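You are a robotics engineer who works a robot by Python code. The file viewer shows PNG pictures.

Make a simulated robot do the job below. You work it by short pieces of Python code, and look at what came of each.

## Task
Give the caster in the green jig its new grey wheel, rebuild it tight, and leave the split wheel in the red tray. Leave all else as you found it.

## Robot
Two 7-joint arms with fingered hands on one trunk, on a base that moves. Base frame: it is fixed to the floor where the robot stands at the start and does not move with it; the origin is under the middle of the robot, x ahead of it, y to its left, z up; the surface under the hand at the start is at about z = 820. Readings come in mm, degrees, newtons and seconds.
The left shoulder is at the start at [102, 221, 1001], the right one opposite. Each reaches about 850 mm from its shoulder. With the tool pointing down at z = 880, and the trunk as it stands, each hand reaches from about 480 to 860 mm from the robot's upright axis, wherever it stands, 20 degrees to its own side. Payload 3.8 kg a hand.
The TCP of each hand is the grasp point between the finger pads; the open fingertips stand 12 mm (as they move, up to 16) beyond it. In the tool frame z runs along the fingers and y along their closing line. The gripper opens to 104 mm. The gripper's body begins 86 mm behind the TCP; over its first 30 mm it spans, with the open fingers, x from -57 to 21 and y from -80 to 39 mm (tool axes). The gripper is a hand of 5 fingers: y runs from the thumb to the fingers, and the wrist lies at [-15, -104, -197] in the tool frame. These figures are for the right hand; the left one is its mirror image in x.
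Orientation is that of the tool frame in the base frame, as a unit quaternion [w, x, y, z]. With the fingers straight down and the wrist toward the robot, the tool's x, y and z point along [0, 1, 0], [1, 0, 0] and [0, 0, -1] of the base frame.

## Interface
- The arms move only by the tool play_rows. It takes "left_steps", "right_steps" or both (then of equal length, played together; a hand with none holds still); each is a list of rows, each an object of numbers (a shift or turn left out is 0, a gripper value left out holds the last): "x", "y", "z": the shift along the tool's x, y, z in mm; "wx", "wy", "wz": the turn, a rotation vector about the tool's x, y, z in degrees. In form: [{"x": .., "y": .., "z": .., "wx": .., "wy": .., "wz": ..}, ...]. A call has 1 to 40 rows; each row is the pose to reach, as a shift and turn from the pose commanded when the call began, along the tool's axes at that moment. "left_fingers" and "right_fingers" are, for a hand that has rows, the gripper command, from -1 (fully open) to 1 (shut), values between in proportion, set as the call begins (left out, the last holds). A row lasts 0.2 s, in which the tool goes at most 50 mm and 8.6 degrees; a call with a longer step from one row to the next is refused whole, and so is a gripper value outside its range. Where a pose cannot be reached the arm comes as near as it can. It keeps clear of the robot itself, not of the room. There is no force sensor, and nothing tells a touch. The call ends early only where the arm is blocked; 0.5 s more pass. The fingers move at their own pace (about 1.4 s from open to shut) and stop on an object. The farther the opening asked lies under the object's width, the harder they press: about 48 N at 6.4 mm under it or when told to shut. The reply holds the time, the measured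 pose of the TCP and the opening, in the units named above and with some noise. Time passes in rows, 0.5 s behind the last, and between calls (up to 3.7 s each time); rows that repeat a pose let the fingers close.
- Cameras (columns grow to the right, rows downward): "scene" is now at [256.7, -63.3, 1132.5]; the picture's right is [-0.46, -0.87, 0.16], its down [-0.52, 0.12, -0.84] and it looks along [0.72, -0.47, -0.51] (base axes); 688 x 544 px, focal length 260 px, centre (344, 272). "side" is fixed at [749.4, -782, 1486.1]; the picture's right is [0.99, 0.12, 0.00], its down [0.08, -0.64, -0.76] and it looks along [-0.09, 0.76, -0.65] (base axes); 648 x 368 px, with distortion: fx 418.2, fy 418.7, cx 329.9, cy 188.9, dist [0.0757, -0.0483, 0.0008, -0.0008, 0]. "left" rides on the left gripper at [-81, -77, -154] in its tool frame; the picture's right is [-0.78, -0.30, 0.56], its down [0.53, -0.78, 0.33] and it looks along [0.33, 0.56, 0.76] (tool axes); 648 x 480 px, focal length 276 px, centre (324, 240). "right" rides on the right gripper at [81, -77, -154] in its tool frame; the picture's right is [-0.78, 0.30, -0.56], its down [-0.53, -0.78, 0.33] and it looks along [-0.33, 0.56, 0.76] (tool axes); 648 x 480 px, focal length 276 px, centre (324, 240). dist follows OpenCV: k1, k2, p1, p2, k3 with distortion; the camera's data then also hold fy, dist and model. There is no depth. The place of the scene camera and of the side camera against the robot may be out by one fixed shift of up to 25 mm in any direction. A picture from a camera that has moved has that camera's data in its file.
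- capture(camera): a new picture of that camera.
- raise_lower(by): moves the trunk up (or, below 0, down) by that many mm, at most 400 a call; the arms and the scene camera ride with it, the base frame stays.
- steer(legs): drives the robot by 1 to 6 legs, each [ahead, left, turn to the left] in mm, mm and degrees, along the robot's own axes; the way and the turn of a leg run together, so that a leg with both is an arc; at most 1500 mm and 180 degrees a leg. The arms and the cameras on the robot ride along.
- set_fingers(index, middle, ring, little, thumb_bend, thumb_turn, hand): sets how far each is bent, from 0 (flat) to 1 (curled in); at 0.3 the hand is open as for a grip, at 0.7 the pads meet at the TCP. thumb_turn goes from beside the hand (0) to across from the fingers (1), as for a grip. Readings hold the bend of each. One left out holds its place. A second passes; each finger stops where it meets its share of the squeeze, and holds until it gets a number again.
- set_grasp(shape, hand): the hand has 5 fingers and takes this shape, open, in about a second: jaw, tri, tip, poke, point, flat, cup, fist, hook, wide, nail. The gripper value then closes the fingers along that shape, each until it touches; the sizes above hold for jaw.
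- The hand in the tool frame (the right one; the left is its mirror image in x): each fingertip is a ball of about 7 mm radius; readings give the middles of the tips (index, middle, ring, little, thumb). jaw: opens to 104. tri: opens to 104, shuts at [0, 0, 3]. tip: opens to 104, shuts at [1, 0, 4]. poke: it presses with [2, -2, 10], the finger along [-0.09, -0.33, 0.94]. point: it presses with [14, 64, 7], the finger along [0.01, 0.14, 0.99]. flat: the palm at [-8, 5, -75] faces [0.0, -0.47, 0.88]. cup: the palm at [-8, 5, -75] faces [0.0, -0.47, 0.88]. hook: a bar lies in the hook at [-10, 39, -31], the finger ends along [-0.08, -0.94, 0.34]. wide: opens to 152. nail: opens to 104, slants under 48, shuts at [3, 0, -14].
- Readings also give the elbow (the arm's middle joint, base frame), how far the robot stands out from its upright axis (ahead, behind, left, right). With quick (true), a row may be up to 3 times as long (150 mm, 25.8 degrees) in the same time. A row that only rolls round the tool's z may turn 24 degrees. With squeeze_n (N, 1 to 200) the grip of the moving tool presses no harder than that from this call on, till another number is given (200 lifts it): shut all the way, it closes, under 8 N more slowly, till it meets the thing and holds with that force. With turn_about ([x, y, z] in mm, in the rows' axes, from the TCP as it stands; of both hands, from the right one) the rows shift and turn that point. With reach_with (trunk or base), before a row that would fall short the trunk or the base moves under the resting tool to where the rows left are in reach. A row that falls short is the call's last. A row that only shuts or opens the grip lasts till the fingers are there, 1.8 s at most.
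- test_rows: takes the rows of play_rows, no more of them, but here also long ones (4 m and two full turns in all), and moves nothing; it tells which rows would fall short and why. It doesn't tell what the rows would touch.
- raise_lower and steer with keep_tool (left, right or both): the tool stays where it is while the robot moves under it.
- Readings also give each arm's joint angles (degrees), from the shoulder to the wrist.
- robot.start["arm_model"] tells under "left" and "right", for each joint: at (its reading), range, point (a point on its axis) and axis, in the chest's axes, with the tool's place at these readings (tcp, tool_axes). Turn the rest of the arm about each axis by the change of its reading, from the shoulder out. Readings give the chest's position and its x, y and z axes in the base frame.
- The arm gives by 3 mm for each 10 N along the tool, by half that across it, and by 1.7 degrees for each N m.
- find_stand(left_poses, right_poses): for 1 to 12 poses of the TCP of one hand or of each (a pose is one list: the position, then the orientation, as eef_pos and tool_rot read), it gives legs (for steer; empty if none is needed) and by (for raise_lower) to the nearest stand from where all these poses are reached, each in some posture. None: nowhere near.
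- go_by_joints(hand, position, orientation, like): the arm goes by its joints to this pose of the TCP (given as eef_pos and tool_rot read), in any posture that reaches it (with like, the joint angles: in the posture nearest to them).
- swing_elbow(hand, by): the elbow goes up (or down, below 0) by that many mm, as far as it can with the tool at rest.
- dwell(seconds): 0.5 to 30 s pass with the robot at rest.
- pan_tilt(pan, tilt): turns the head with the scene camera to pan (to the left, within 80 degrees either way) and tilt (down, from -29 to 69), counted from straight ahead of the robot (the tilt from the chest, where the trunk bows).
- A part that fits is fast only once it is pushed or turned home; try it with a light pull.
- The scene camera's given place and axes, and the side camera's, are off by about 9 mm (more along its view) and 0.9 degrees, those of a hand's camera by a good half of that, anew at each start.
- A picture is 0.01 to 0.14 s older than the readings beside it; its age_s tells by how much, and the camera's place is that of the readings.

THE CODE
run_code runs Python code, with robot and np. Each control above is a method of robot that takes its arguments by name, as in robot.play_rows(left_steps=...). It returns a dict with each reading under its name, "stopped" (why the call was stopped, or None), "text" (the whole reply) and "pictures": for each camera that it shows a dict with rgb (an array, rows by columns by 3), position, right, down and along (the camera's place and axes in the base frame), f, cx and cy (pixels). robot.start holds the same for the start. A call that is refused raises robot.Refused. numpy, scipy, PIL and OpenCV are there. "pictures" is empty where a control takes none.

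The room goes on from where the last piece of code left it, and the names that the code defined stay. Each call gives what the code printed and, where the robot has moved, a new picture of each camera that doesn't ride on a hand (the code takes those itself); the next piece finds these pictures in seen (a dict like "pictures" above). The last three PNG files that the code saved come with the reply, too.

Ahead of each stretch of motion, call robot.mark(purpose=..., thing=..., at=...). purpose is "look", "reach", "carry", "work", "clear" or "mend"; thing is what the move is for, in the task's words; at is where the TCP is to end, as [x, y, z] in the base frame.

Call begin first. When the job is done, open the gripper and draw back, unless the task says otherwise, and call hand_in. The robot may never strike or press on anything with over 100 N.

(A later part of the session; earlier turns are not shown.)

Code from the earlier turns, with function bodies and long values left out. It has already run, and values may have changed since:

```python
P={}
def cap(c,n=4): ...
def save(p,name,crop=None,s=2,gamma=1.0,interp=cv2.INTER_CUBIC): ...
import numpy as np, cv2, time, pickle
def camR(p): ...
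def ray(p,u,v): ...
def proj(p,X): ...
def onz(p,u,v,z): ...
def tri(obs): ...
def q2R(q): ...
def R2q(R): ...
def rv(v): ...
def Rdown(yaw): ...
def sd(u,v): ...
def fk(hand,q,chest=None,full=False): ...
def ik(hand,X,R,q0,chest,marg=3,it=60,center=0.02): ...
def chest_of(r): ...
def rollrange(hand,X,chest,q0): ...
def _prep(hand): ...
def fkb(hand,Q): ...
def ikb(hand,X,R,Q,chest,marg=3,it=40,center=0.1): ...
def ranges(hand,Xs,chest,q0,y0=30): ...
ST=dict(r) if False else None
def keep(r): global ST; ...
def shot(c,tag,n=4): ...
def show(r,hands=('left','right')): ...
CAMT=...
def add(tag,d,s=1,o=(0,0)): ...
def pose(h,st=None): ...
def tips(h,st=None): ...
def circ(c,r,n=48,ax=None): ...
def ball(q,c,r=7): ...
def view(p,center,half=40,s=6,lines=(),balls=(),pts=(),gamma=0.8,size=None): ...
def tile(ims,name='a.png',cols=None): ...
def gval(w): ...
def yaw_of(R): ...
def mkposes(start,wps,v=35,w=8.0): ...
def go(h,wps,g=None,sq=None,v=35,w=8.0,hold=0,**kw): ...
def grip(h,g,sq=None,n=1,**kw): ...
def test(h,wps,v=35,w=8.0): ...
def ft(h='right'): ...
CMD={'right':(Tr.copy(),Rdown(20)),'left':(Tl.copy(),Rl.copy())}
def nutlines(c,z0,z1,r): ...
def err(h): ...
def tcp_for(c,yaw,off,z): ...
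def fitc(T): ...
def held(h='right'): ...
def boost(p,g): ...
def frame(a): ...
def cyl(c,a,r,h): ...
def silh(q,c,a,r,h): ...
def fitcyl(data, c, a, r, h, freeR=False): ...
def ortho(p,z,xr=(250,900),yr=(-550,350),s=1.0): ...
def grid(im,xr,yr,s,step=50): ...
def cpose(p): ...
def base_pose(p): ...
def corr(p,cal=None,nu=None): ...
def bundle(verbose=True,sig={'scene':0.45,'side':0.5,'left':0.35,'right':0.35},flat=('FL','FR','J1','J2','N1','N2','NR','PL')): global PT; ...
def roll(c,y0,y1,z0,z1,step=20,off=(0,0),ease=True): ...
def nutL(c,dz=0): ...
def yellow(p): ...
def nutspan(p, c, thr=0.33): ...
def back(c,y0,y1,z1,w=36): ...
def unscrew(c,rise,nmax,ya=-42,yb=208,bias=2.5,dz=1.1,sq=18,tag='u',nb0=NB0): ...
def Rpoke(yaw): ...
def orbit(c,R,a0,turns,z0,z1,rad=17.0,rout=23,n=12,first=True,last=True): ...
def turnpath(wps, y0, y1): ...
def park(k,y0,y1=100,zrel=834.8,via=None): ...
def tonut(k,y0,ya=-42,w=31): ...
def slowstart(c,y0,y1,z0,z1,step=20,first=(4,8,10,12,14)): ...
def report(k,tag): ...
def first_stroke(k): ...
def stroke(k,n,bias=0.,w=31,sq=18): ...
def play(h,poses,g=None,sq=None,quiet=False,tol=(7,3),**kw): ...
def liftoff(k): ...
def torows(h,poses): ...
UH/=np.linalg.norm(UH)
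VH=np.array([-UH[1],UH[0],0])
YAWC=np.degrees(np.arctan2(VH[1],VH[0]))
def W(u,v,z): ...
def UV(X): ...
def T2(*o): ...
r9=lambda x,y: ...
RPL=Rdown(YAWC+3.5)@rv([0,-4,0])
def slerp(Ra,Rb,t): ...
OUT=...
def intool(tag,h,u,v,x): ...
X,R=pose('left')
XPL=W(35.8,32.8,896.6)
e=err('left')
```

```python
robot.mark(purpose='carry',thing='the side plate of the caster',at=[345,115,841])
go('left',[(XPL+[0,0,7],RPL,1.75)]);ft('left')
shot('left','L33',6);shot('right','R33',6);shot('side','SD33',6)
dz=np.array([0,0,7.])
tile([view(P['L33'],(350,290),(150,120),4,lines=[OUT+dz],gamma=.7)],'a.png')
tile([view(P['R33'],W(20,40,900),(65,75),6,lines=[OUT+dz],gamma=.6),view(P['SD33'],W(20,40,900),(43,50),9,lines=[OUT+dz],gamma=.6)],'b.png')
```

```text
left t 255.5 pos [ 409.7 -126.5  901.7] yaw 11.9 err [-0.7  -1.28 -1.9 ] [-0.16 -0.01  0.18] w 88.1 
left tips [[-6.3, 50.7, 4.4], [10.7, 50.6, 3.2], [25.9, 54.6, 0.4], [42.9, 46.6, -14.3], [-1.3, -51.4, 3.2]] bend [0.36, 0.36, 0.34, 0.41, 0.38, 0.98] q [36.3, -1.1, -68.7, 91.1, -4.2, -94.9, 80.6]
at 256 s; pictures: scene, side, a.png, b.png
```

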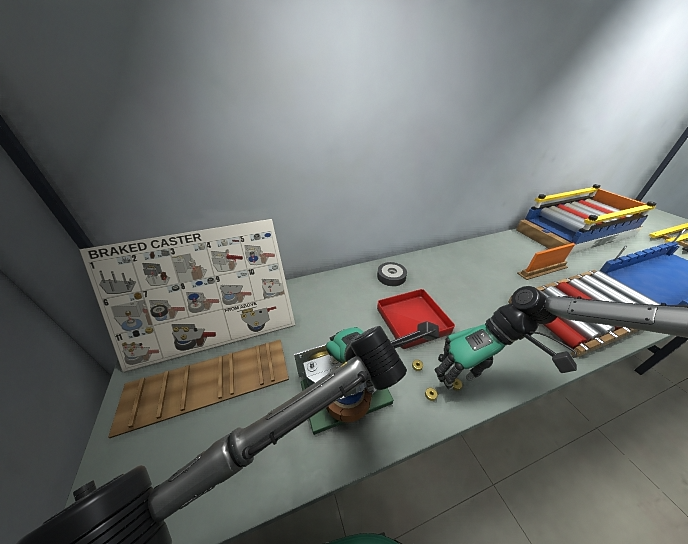

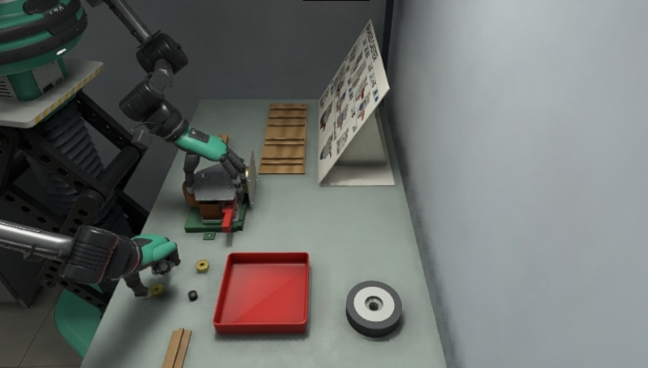

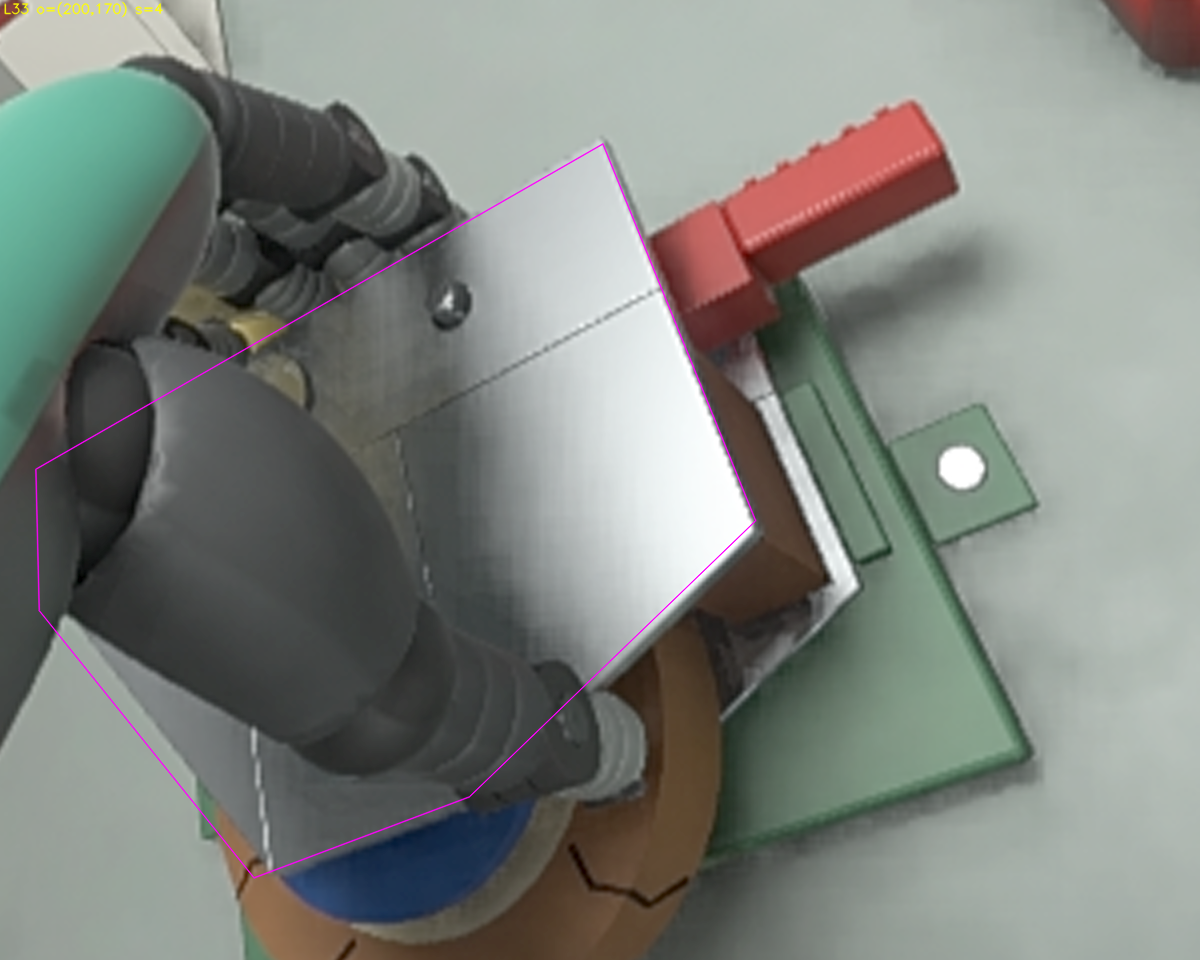

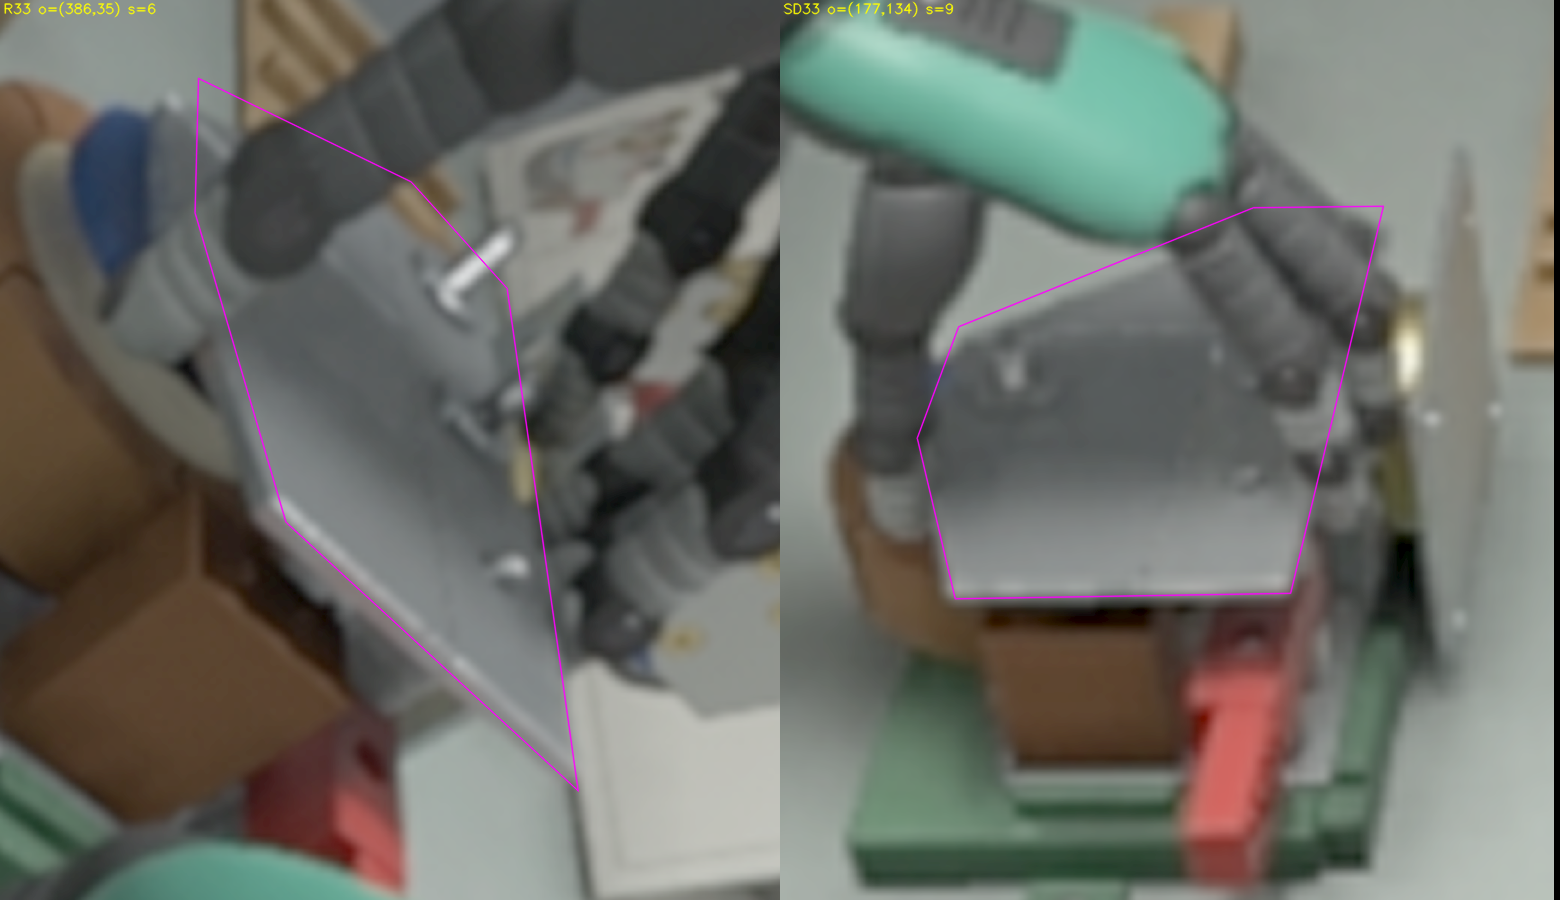

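```python
def RP(t): return Rdown(YAWC+3.5)@rv([0,t,0])
go('left',[(XPL+[0,0,10],RP(-0.5),1.0)],w=1.2);ft('left')
shot('left','L34',6);shot('right','R34',6);shot('side','SD34',6)
dz=np.array([0,0,10.])
tile([view(P['L34'],(330,290),(130,110),3.4,lines=[OUT+dz],gamma=.7),view(P['R34'],W(20,40,900),(60,75),5,lines=[OUT+dz],gamma=.6)],'a.png')
```

```text
left t 256.4 pos [ 409.4 -126.1  905. ] yaw 11.9 err [-1.   -0.88 -1.6 ] [-0.05 -0.2   0.17] w 88.1 
left tips [[-6.3, 50.7, 4.4], [10.7, 50.6, 3.2], [25.9, 54.6, 0.4], [42.9, 46.6, -14.3], [-1.3, -51.4, 3.2]] bend [0.36, 0.36, 0.35, 0.41, 0.38, 0.98] q [40.8, -2.1, -72.0, 88.7, -0.4, -97.8, 81.8]
at 256 s; pictures: scene, side, a.png
```

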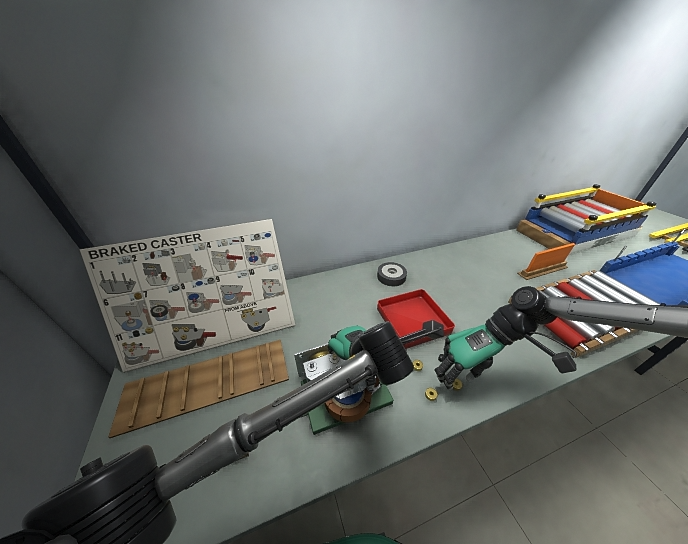

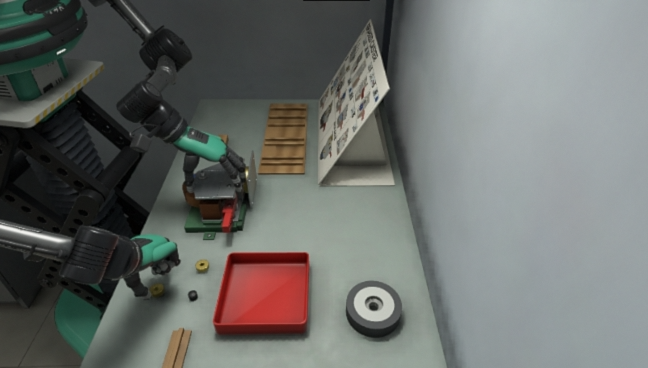

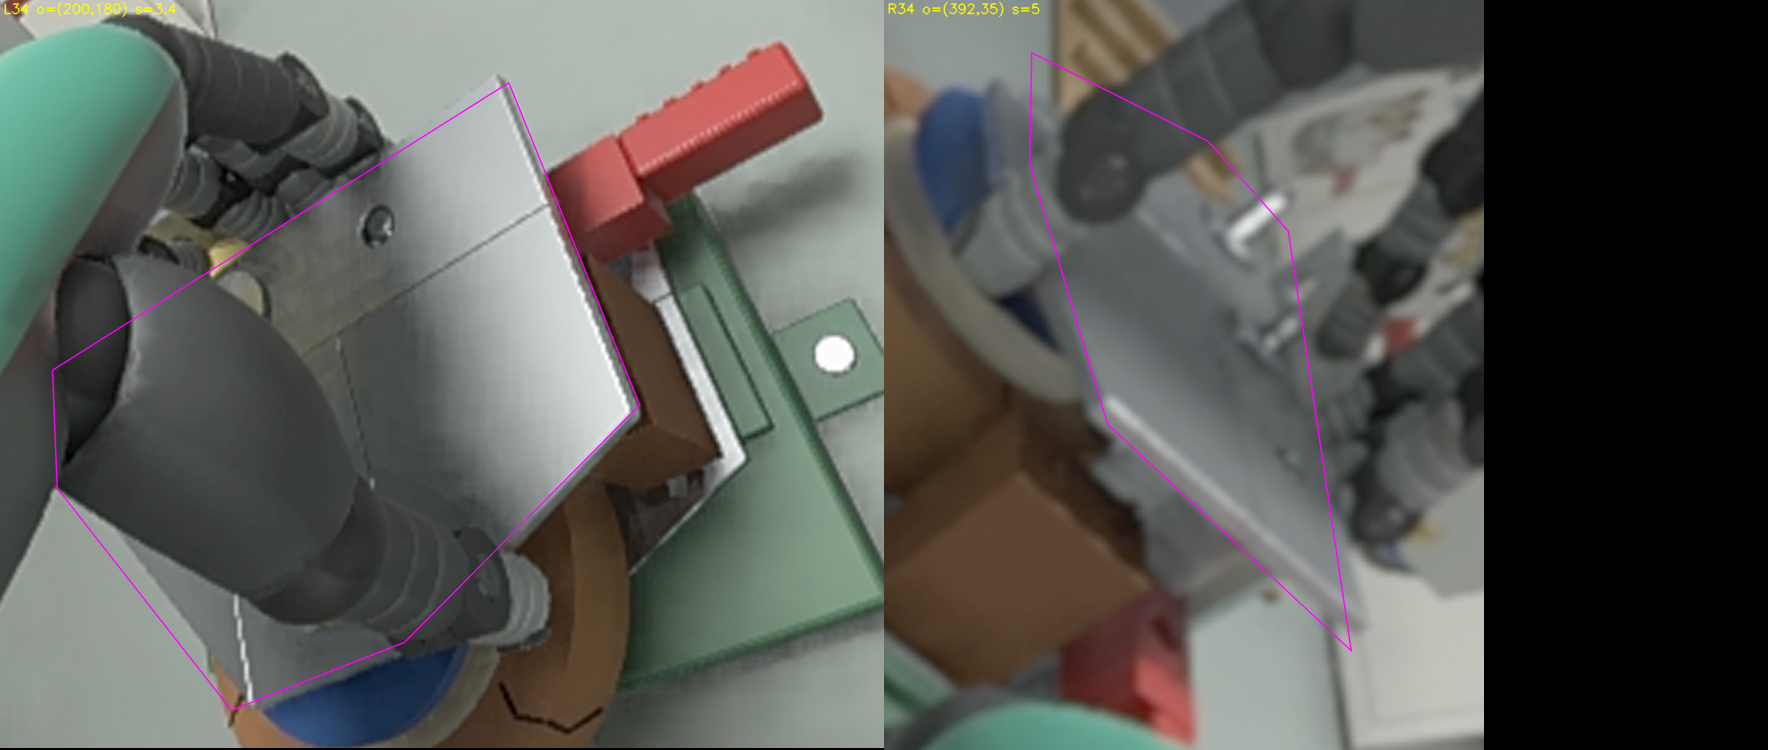

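```python
robot.mark(purpose='mend',thing='the side plate of the caster',at=XPL.tolist())
go('left',[(XPL+[0,0,-0.8],RP(-6),2.2)],w=1.2);ft('left')
grip('left',1,sq=45,n=2);ft('left');print([UV(t).round(1) for t in tips('left')])
shot('left','L35',6);shot('right','R35',6)
tile([view(P['L35'],(330,290),(130,110),3.4,lines=[OUT],gamma=.7),view(P['R35'],W(20,40,900),(60,75),5,lines=[OUT],gamma=.6)],'a.png')
```

```text
left t 257.9 pos [ 410.1 -126.1  896. ] yaw 11.6 err [-0.3  -0.88  0.2 ] [ 0.15 -0.19 -0.13] w 87.6 
left tips [[-6.3, 50.7, 4.4], [11.3, 49.4, 3.5], [27.0, 52.9, 0.7], [43.0, 47.8, -13.4], [-1.3, -51.4, 3.2]] bend [0.36, 0.37, 0.35, 0.4, 0.38, 0.98] q [38.4, 1.0, -71.5, 91.7, -1.3, -92.7, 84.3]
left t 258.6 pos [ 410.1 -127.3  895.9] yaw 12.0 err [-0.3  -2.08  0.1 ] [-0.03 -0.02  0.27] w 87.0 
left tips [[-6.3, 50.7, 4.4], [11.5, 49.2, 3.6], [28.0, 53.1, 0.2], [43.4, 47.8, -13.5], [0.0, -49.3, 3.2]] bend [0.36, 0.38, 0.35, 0.4, 0.42, 0.98] q [38.4, 0.8, -71.3, 91.4, -1.1, -92.8, 84.4]
[array([ 41.2,  83.2, 892.2]), array([ 23.5,  80.6, 891.1]), array([  6.6,  83.4, 892.8]), array([ -9.8,  77. , 904.8]), array([ 41.4, -17. , 892.7])]
at 259 s; pictures: scene, side, a.png
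```

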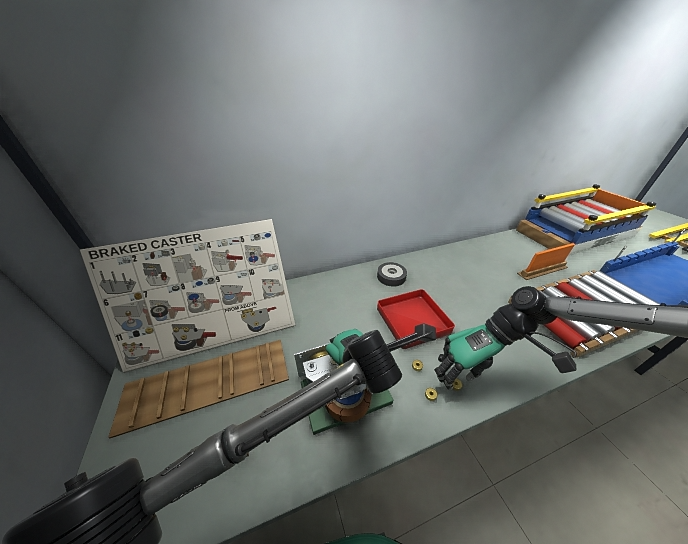

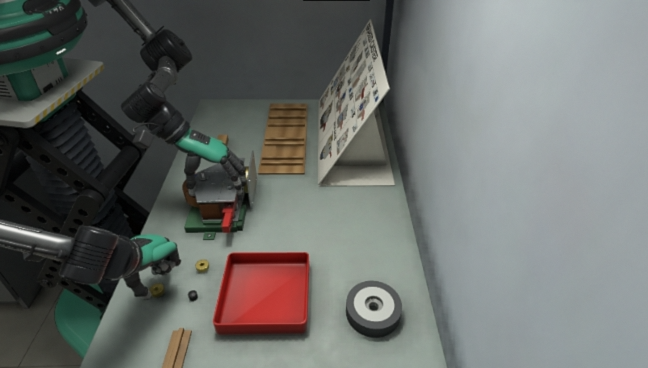

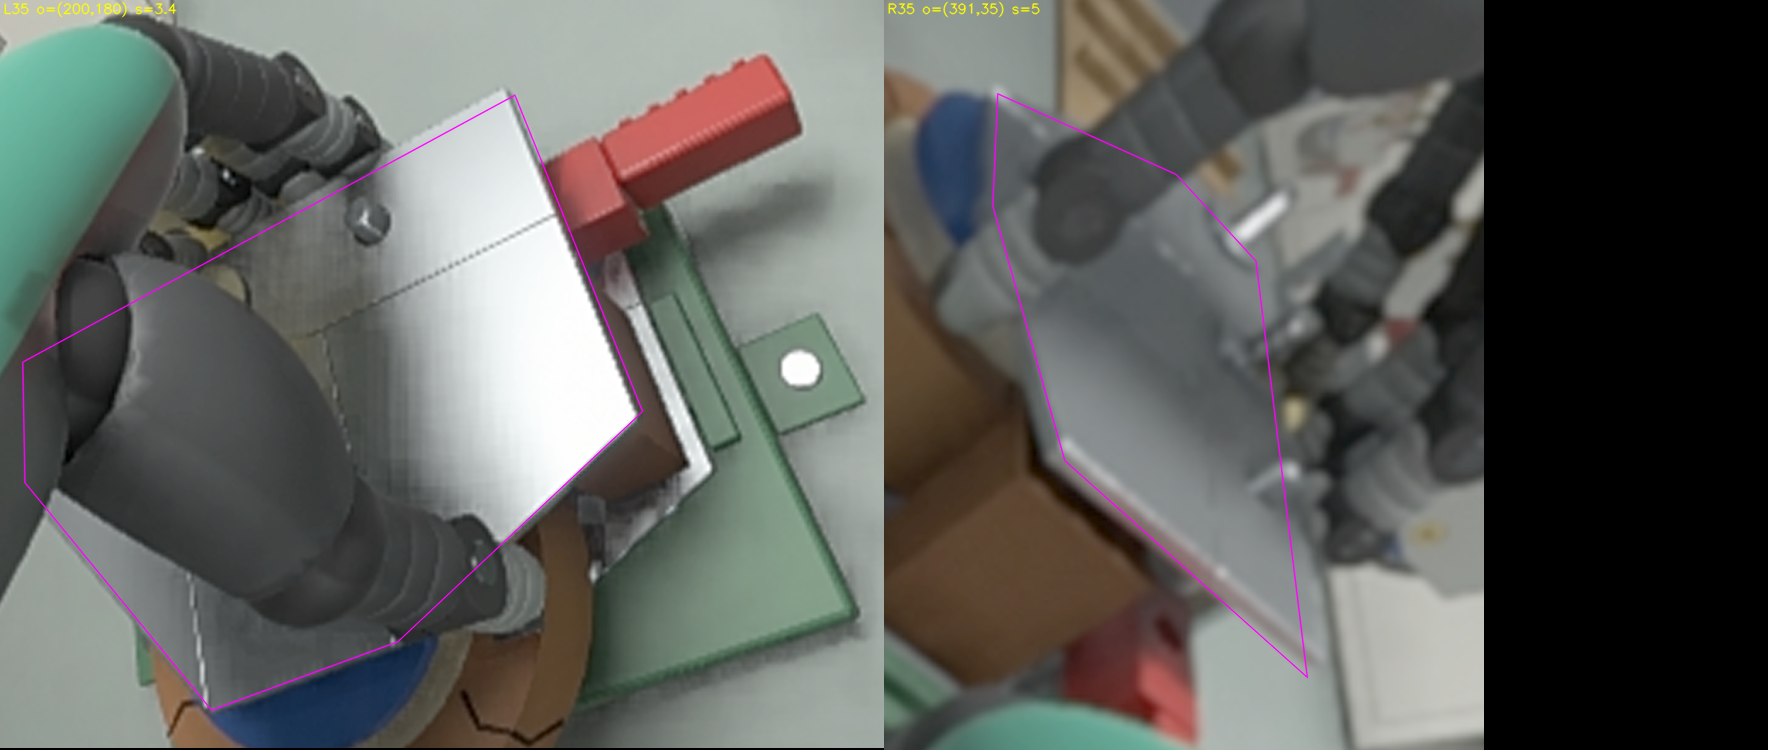

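```python
XP2=XPL+[-0.5,-1.3,0]
robot.mark(purpose='carry',thing='the side plate of the caster',at=[345,115,841])
go('left',[(XP2+[0,0,1.5],RP(-3),1.0),(XP2+[0,0,6.5],RP(-1.5),1.7)],w=1.2);ft('left')
shot('left','L36',6);shot('right','R36',6)
dz=np.array([0,0,7.])
tile([view(P['L36'],(330,290),(130,110),3.4,lines=[OUT+dz],gamma=.7),view(P['R36'],W(20,40,900),(60,75),5,lines=[OUT+dz],gamma=.6)],'a.png')
```

```text
left t 260.3 pos [ 410.  -128.4  900.1] yaw 11.8 err [ 0.1  -1.88 -3.  ] [-0.38  0.03  0.  ] w 81.4 
left tips [[-7.2, 48.3, 4.2], [11.6, 45.0, 3.8], [27.5, 52.0, -0.6], [43.2, 45.7, -14.1], [-2.2, -45.7, 4.0]] bend [0.38, 0.41, 0.36, 0.42, 0.46, 0.97] q [40.1, -1.9, -71.6, 88.7, -0.8, -96.5, 82.1]
at 260 s; pictures: scene, side, a.png
```

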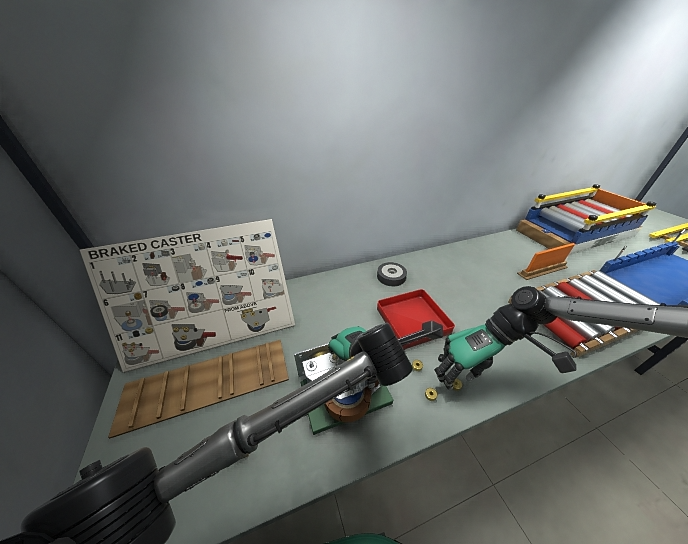

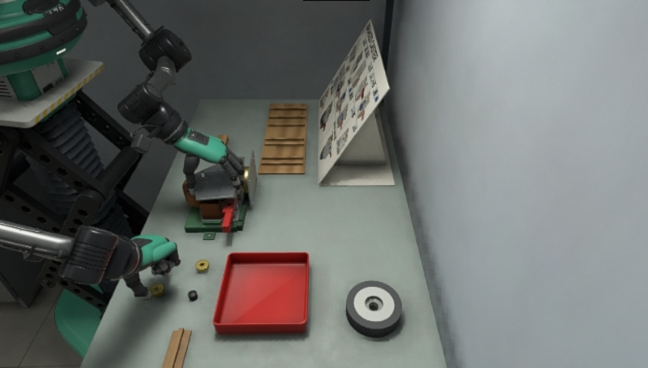

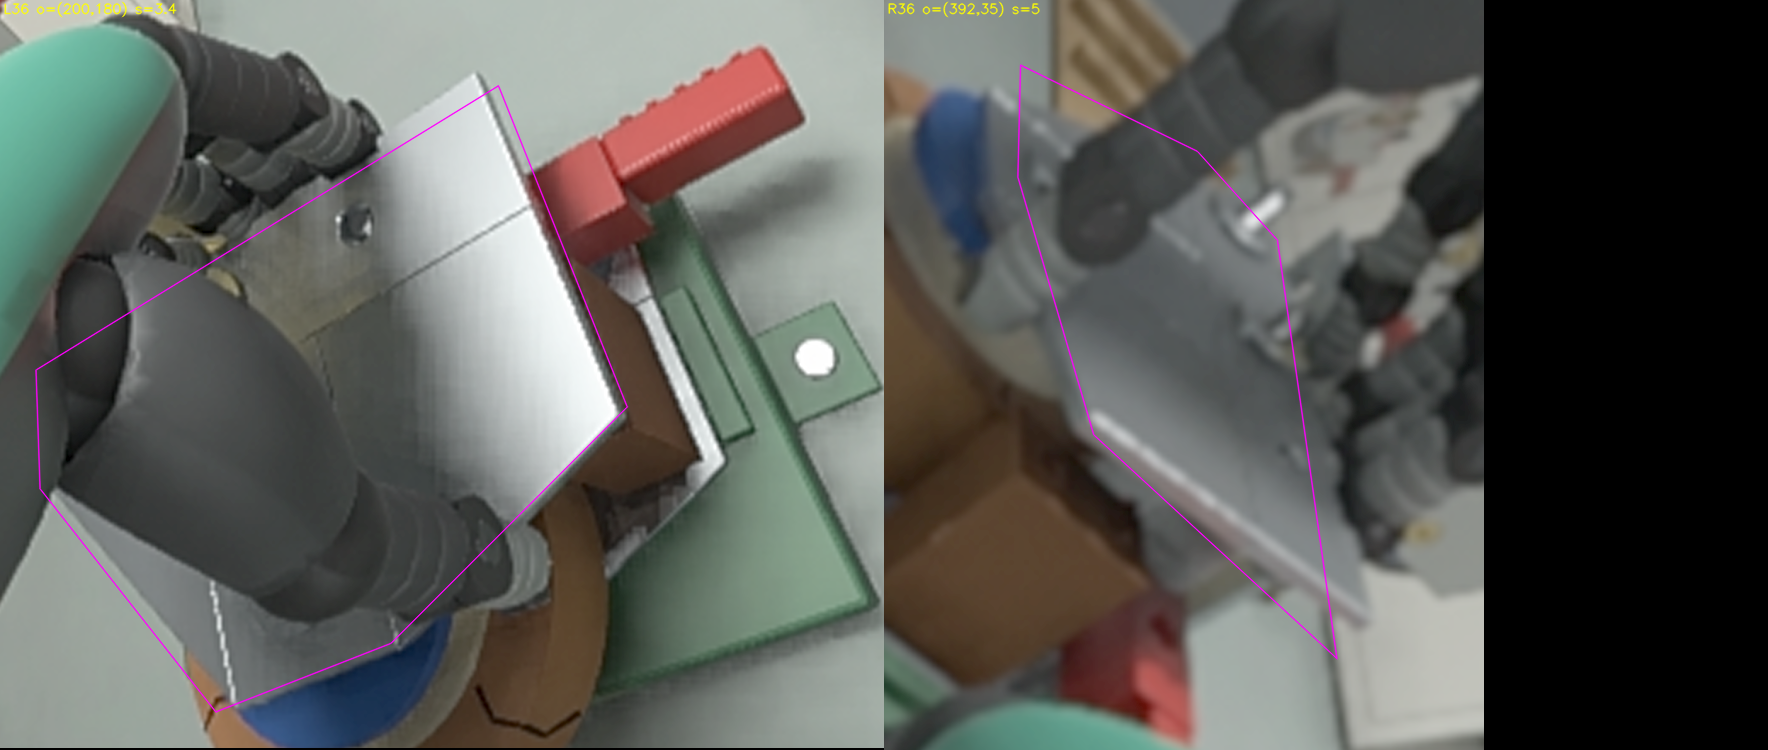

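```python
robot.mark(purpose='mend',thing='the side plate of the caster',at=XPL.tolist())
go('left',[(XPL+[-0.3,-1.5,-1.0],RP(-5),2.2)],w=1.2,g=1,sq=12);ft('left')
grip('left',gval(96));ft('left')
shot('left','L37',6);shot('right','R37',6)
tile([view(P['L37'],(330,290),(130,110),3.4,lines=[OUT],gamma=.7),view(P['R37'],W(20,40,900),(60,75),5,lines=[OUT],gamma=.6)],'a.png')
```

```text
left t 261.6 pos [ 411.1 -128.2  897.9] yaw 12.2 err [ 1.   -1.48  2.3 ] [0.25 0.24 0.5 ] w 84.2 
left tips [[-6.2, 48.8, 3.9], [10.3, 47.4, 4.3], [27.0, 51.8, 0.3], [42.0, 48.2, -15.0], [-1.0, -46.7, 4.8]] bend [0.38, 0.39, 0.36, 0.39, 0.37, 0.99] q [38.6, -0.4, -71.1, 90.2, -1.4, -93.8, 83.8]
left t 263.1 pos [ 408.9 -127.5  895.2] yaw 12.0 err [-1.2  -0.78 -0.4 ] [0.09 0.21 0.25] w 92.6 
left tips [[-5.2, 54.8, 4.4], [9.5, 52.4, 4.9], [27.1, 56.2, -0.2], [41.5, 52.3, -16.6], [-1.1, -52.7, 3.5]] bend [0.34, 0.35, 0.33, 0.36, 0.35, 0.97] q [38.3, 0.2, -71.2, 90.7, -1.4, -93.5, 83.7]
at 263 s; pictures: scene, side, a.png
```

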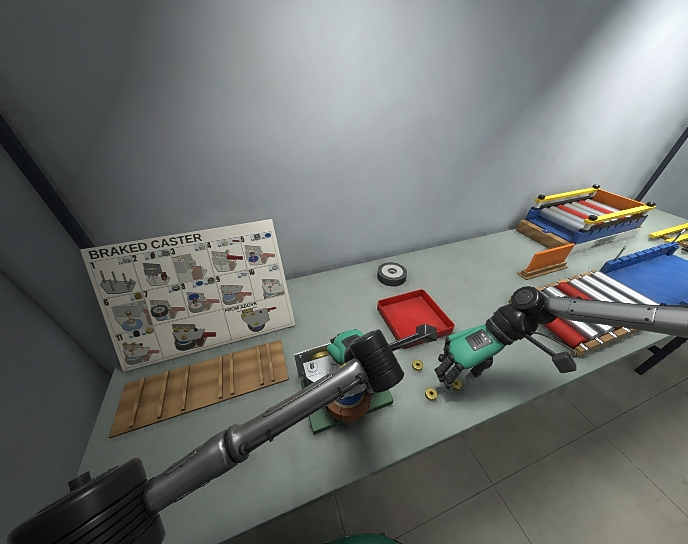

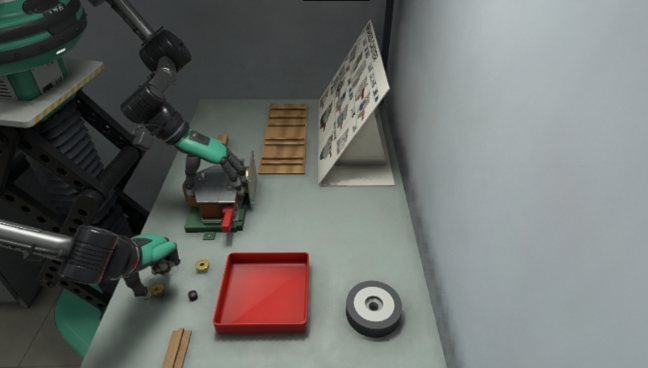

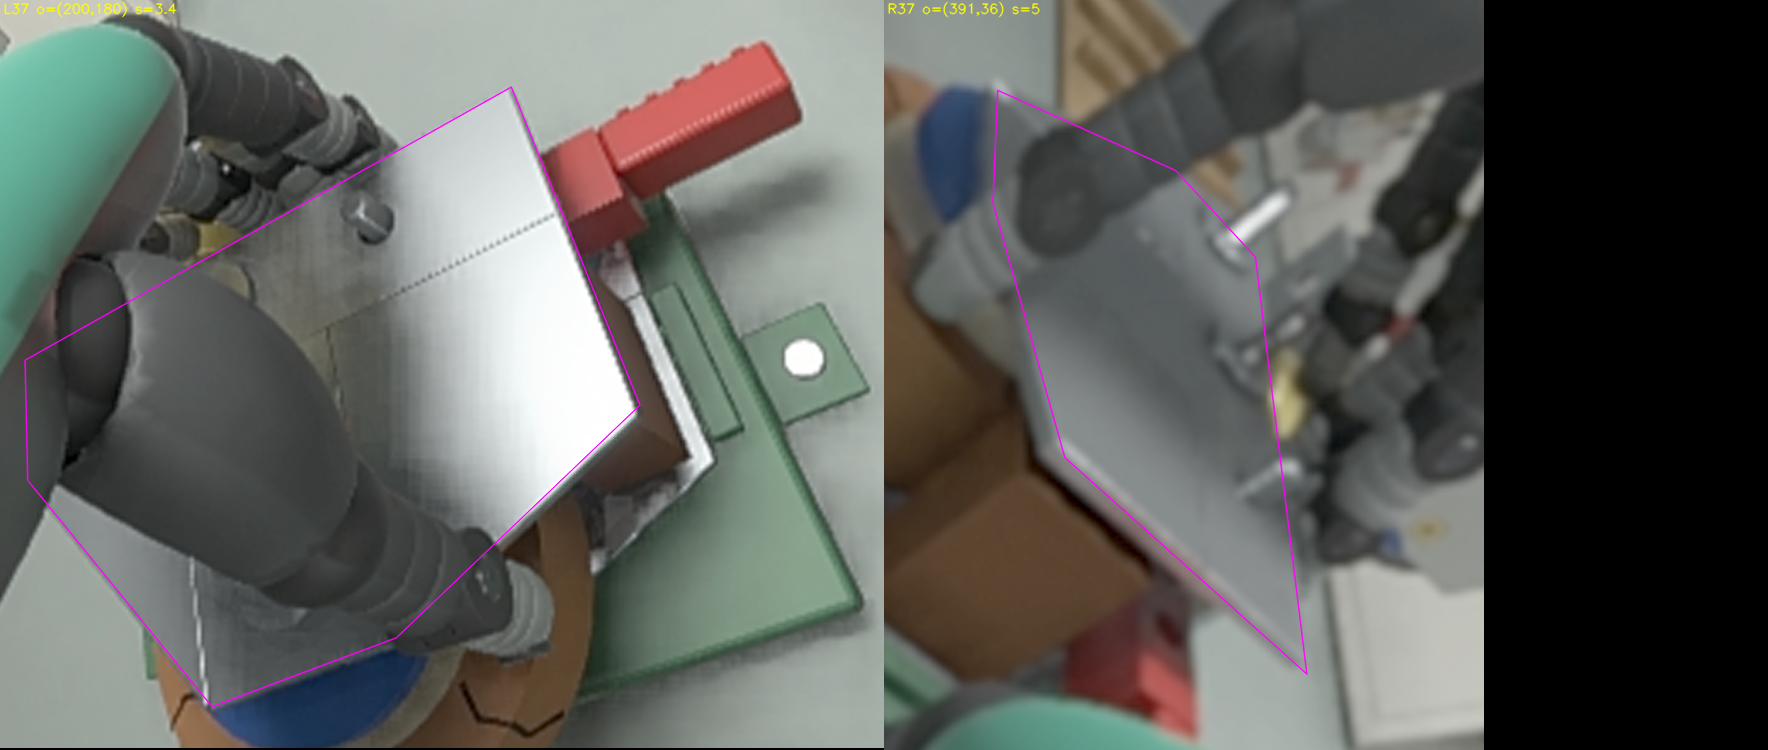

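```python
robot.mark(purpose='clear',thing='the side plate of the caster',at=(XPL+[0,0,55]).tolist())
X,R=CMD['left']
go('left',[(X+[0.5,0,0],None),(X+[0.8,0,10],None,5),(X+[0,5,58],None,16)],g=gval(100))
q=corr(P['SD30']);print('cabinet foot',onz(q,28,306,0),onz(q,0,300,0),onz(q,60,245,0))
DIN=0.795*UH+0.607*VH;YD=np.degrees(np.arctan2(DIN[1],DIN[0]));print(YD)
TH=np.array([0,-22,3.])
ch=chest_of(ST)
BLK=np.array([326.5,139.5,839.5]);COM=W(9,35.5,894);print(COM,BLK-COM)
for yaw in(YD,YD-15,YD-30):
  for tilt in(45,35):
    RS=Rdown(yaw)@rv([-tilt,0,0]);XS=W(-56.5,33.5,886)-RS@TH
    Q=np.array([[10,30,-30,110,60,-40,10.]])
    for d in[np.zeros(3),BLK-COM]:
        Q,e,pts=ikb('left',(XS+d)[None],RS,Q,ch,it=60);print(round(yaw),tilt,Q[0].round(),e.round(3),'elbow',pts[0,3].round(),'wrist',pts[0,5].round(),'cam',(XS+d+RS@CAMT['left'][0]).round())
```

```text
left t 265.3 pos [ 410.4 -123.2  953.8] yaw 12.0 err [ 0.3  -1.48  0.2 ] [0.09 0.21 0.25] w 97.2 
cabinet foot [-596.86   70.58    0.  ] [-728.13   83.8     0.  ] [-669.96  391.44    0.  ]
-44.3760662817994
[409.22 -98.31 894.  ] [-82.72 237.81 -54.5 ]
-44 45 [ -3.  26. -39. 109.  29.  -6. -12.] [0.] elbow [  21.  334. 1007.] wrist [266. 117. 969.] cam [233.  13. 959.]
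-44 45 [-12.  71. -45. 106.  39.  37.   1.] [0.] elbow [  11.  490. 1161.] wrist [183. 355. 915.] cam [150. 251. 904.]
-44 35 [ -0.  24. -39. 112.  20. -23.  -2.] [0.] elbow [  33.  324. 1004.] wrist [ 278.  105. 1003.] cam [244.   2. 984.]
-44 35 [-18.  72. -37. 113.  40.  21.   2.] [0.] elbow [   7.  494. 1171.] wrist [195. 342. 948.] cam [161. 240. 929.]
-59 45 [  4.  29. -38. 104.  99. -20. -77.] [0.] elbow [  51.  345. 1014.] wrist [309. 146. 969.] cam [251.  54. 959.]
-59 45 [ -26.   22.   10.   99.  114.  -65. -103.] [0.] elbow [ -80.  337. 1028.] wrist [226. 384. 915.] cam [168. 292. 904.]
-59 35 [ 13.  34. -48. 107.  62. -20. -33.] [0.] elbow [  90.  366. 1033.] wrist [ 318.  131. 1003.] cam [258.  41. 984.]
-59 35 [-28.  37.   2. 106. 114. -49. -96.] [0.] elbow [ -72.  397. 1062.] wrist [235. 369. 948.] cam [176. 279. 929.]
-74 45 [  7.  21. -30.  95. 101. -45. -84.] [0.] elbow [  68.  314. 1004.] wrist [358. 163. 969.] cam [278.  89. 959.]
-74 45 [ -16.   29.    5.   90.  115.  -77. -104.] [0.] elbow [ -32.  364. 1027.] wrist [276. 401. 915.] cam [196. 327. 904.]
-74 35 [ 15.  29. -40.  99.  90. -39. -65.] [0.] elbow [ 101.  344. 1025.] wrist [ 363.  146. 1003.] cam [282.  75. 984.]
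-74 35 [-18.  39.  -2.  98. 113. -65. -98.] [0.] elbow [ -31.  403. 1054.] wrist [280. 384. 948.] cam [200. 312. 929.]
at 265 s; pictures: scene, side
```

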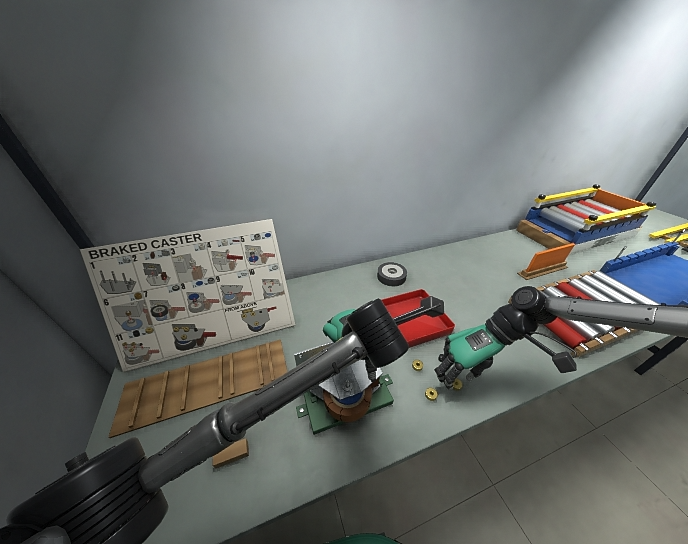

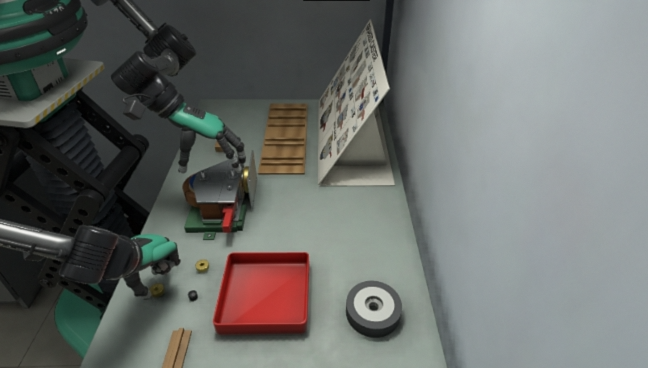

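```python
RS=Rdown(-60)@rv([-45,0,0]);AP=np.array([np.cos(np.radians(-60)),np.sin(np.radians(-60)),0])
SUP=W(-56.0,33.0,884.5)
robot.mark(purpose='reach',thing='the side plate of the caster',at=(SUP-RS@TH).tolist())
r=keep(robot.set_fingers(hand='left',index=.4,middle=.4,ring=.4,little=.45,thumb_bend=.61));ft('left')
TH=np.array(ST['left_fingertips'][4]);XS=SUP-RS@TH
X,R=CMD['left']
wps=[([420,-40,965],slerp(R,RS,.45)),(XS-45*AP+[0,0,45],RS),(XS-32*AP+[0,0,4],RS,16),(XS-26*AP,RS,5)]
ps=mkposes(CMD['left'],wps);t=robot.test_rows(left_steps=torows('left',ps+[(XS,RS),(XS+[0,0,45],RS),(XS+BLK-COM+[0,0,100],RS),(XS+BLK-COM,RS)]))['text'];print(t)
if t.startswith('every row'):
    play('left',ps);ft('left');print([UV(t).round(1) for t in tips('left')],ST['left_elbow'])
    shot('left','L38',6)
    tile([view(P['L38'],(380,300),(220,150),3,lines=[OUT],balls=tips('left'),pts=[SUP],gamma=.6)],'a.png')
```

```text
left tips [[-6.3, 58.1, 3.2], [11.0, 46.2, 3.9], [28.1, 47.5, -0.2], [43.3, 42.9, -11.6], [-3.9, -28.4, 4.5]] bend [0.3, 0.4, 0.4, 0.44, 0.41, 0.98] q [42.0, -0.4, -68.2, 96.8, 1.7, -101.3, 80.9]
every row is in reach
left fingertips at the last pose, as now bent (base frame): [[343.0, 150.0, 892.0], [354.0, 166.0, 883.0], [367.0, 176.0, 887.0], [375.0, 193.0, 892.0], [315.0, 203.0, 830.0]]
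left t 270.3 pos [396.4 -24.3 905.2] yaw -67.7 err [ 0.16  0.21 -2.56] [ 0.14  0.26 -0.1 ] w 65.5 
left tips [[-7.4, 59.5, 1.7], [11.0, 46.2, 3.9], [27.9, 47.0, -0.4], [42.0, 40.5, -12.2], [-4.4, -20.8, 3.7]] bend [0.29, 0.4, 0.4, 0.45, 0.48, 0.98] q [17.6, 44.0, -57.3, 106.1, -27.0, 8.6, 62.8]
[array([-23. ,  42.7, 945.9]), array([-37.1,  56.9, 934.9]), array([-45.6,  71.7, 938.5]), array([-62.9,  80. , 942.3]), array([-75.7,  24.8, 887.9])] [95.6, 406.3, 1062.9]
at 270 s; pictures: scene, side, a.png
```

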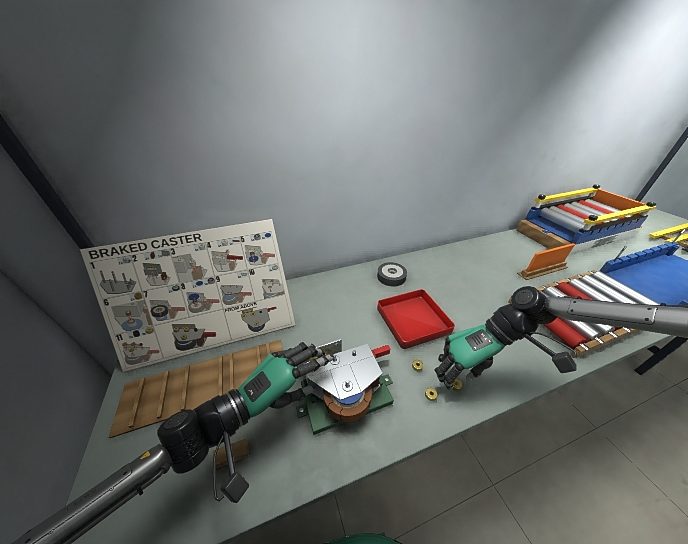

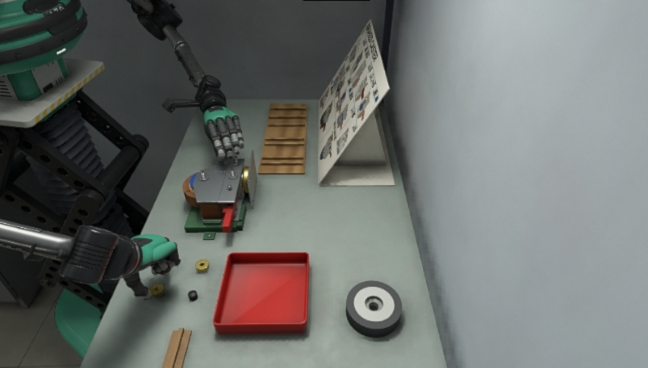

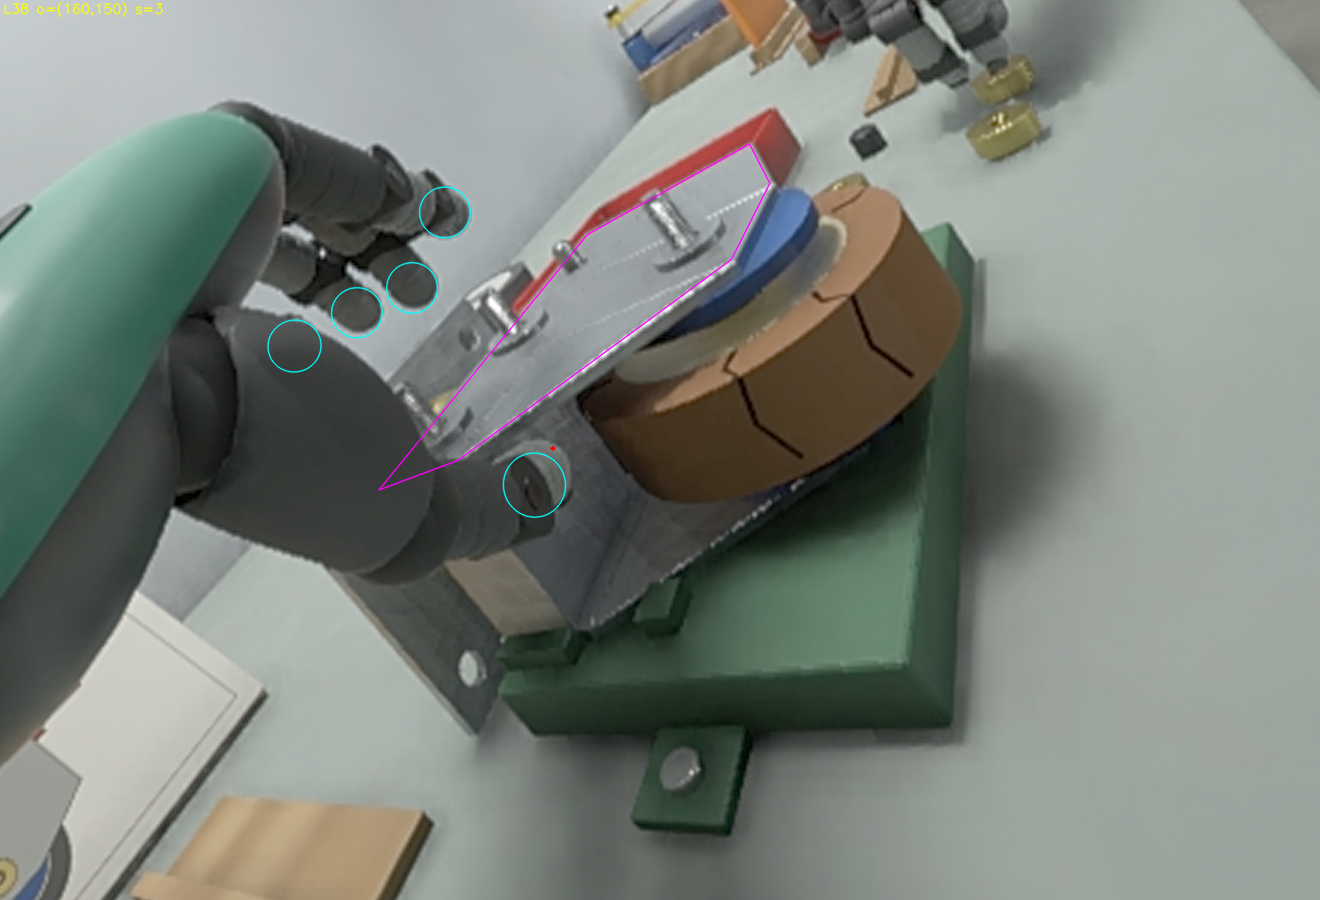

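```python
RG=Rdown(YAWC+10);XG=W(50.6,36.9,897.2)
robot.mark(purpose='reach',thing='the side plate of the caster',at=XG.tolist())
X,R=CMD['right']
wps=[([365,-320,925],70),(XG+[-8,-50,55],35),(XG+[0,0,42],RG),(XG+[0,0,24],RG,9)]
go('right',wps,g=gval(98),sq=15);ft();ft('left');print([UV(t).round(1) for t in tips('right')[[0,1,4]]],UV(tips('left')[4]),err('left'))
shot('left','L39',6);shot('right','R39',6)
tile([view(P['R39'],(290,280),(150,130),2.6,lines=[OUT],balls=np.vstack([tips('right')[[0,1,4]],tips('left')]),gamma=.7),view(P['L39'],(370,230),(100,87),3.9,lines=[OUT],balls=tips('right')[[0,1,4]],gamma=.6)],'a.png')
```

```text
right t 273.3 pos [ 417.  -138.9  919.7] yaw 18.2 err [ 0.41  0.37 -1.5 ] [-0.04 -0.25 -0.03] w 96.4 
right tips [[7.4, 52.2, 5.1], [-9.4, 55.5, 3.7], [-24.7, -7.3, -56.9], [-35.9, -9.7, -60.7], [-0.2, -57.4, 1.2]] bend [0.34, 0.32, 0.95, 0.96, 0.34, 0.98] q [76.6, 60.5, -103.8, 124.1, 32.1, -52.2, 66.8]
left tips [[-6.5, 61.6, 1.4], [11.0, 46.2, 3.9], [27.9, 47.0, -0.4], [43.5, 42.6, -12.4], [-4.4, -20.8, 3.7]] bend [0.28, 0.4, 0.4, 0.44, 0.48, 0.98] q [17.7, 44.1, -57.4, 106.2, -26.9, 8.5, 62.9]
[array([ 34. ,  87.5, 914.8]), array([ 49.9,  93.7, 916.2]), array([ 60.4, -19.1, 918.3])] [-75.93  24.95 888.14] [ 0.26  0.41 -2.36]
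at 273 s; pictures: scene, side, a.png
```

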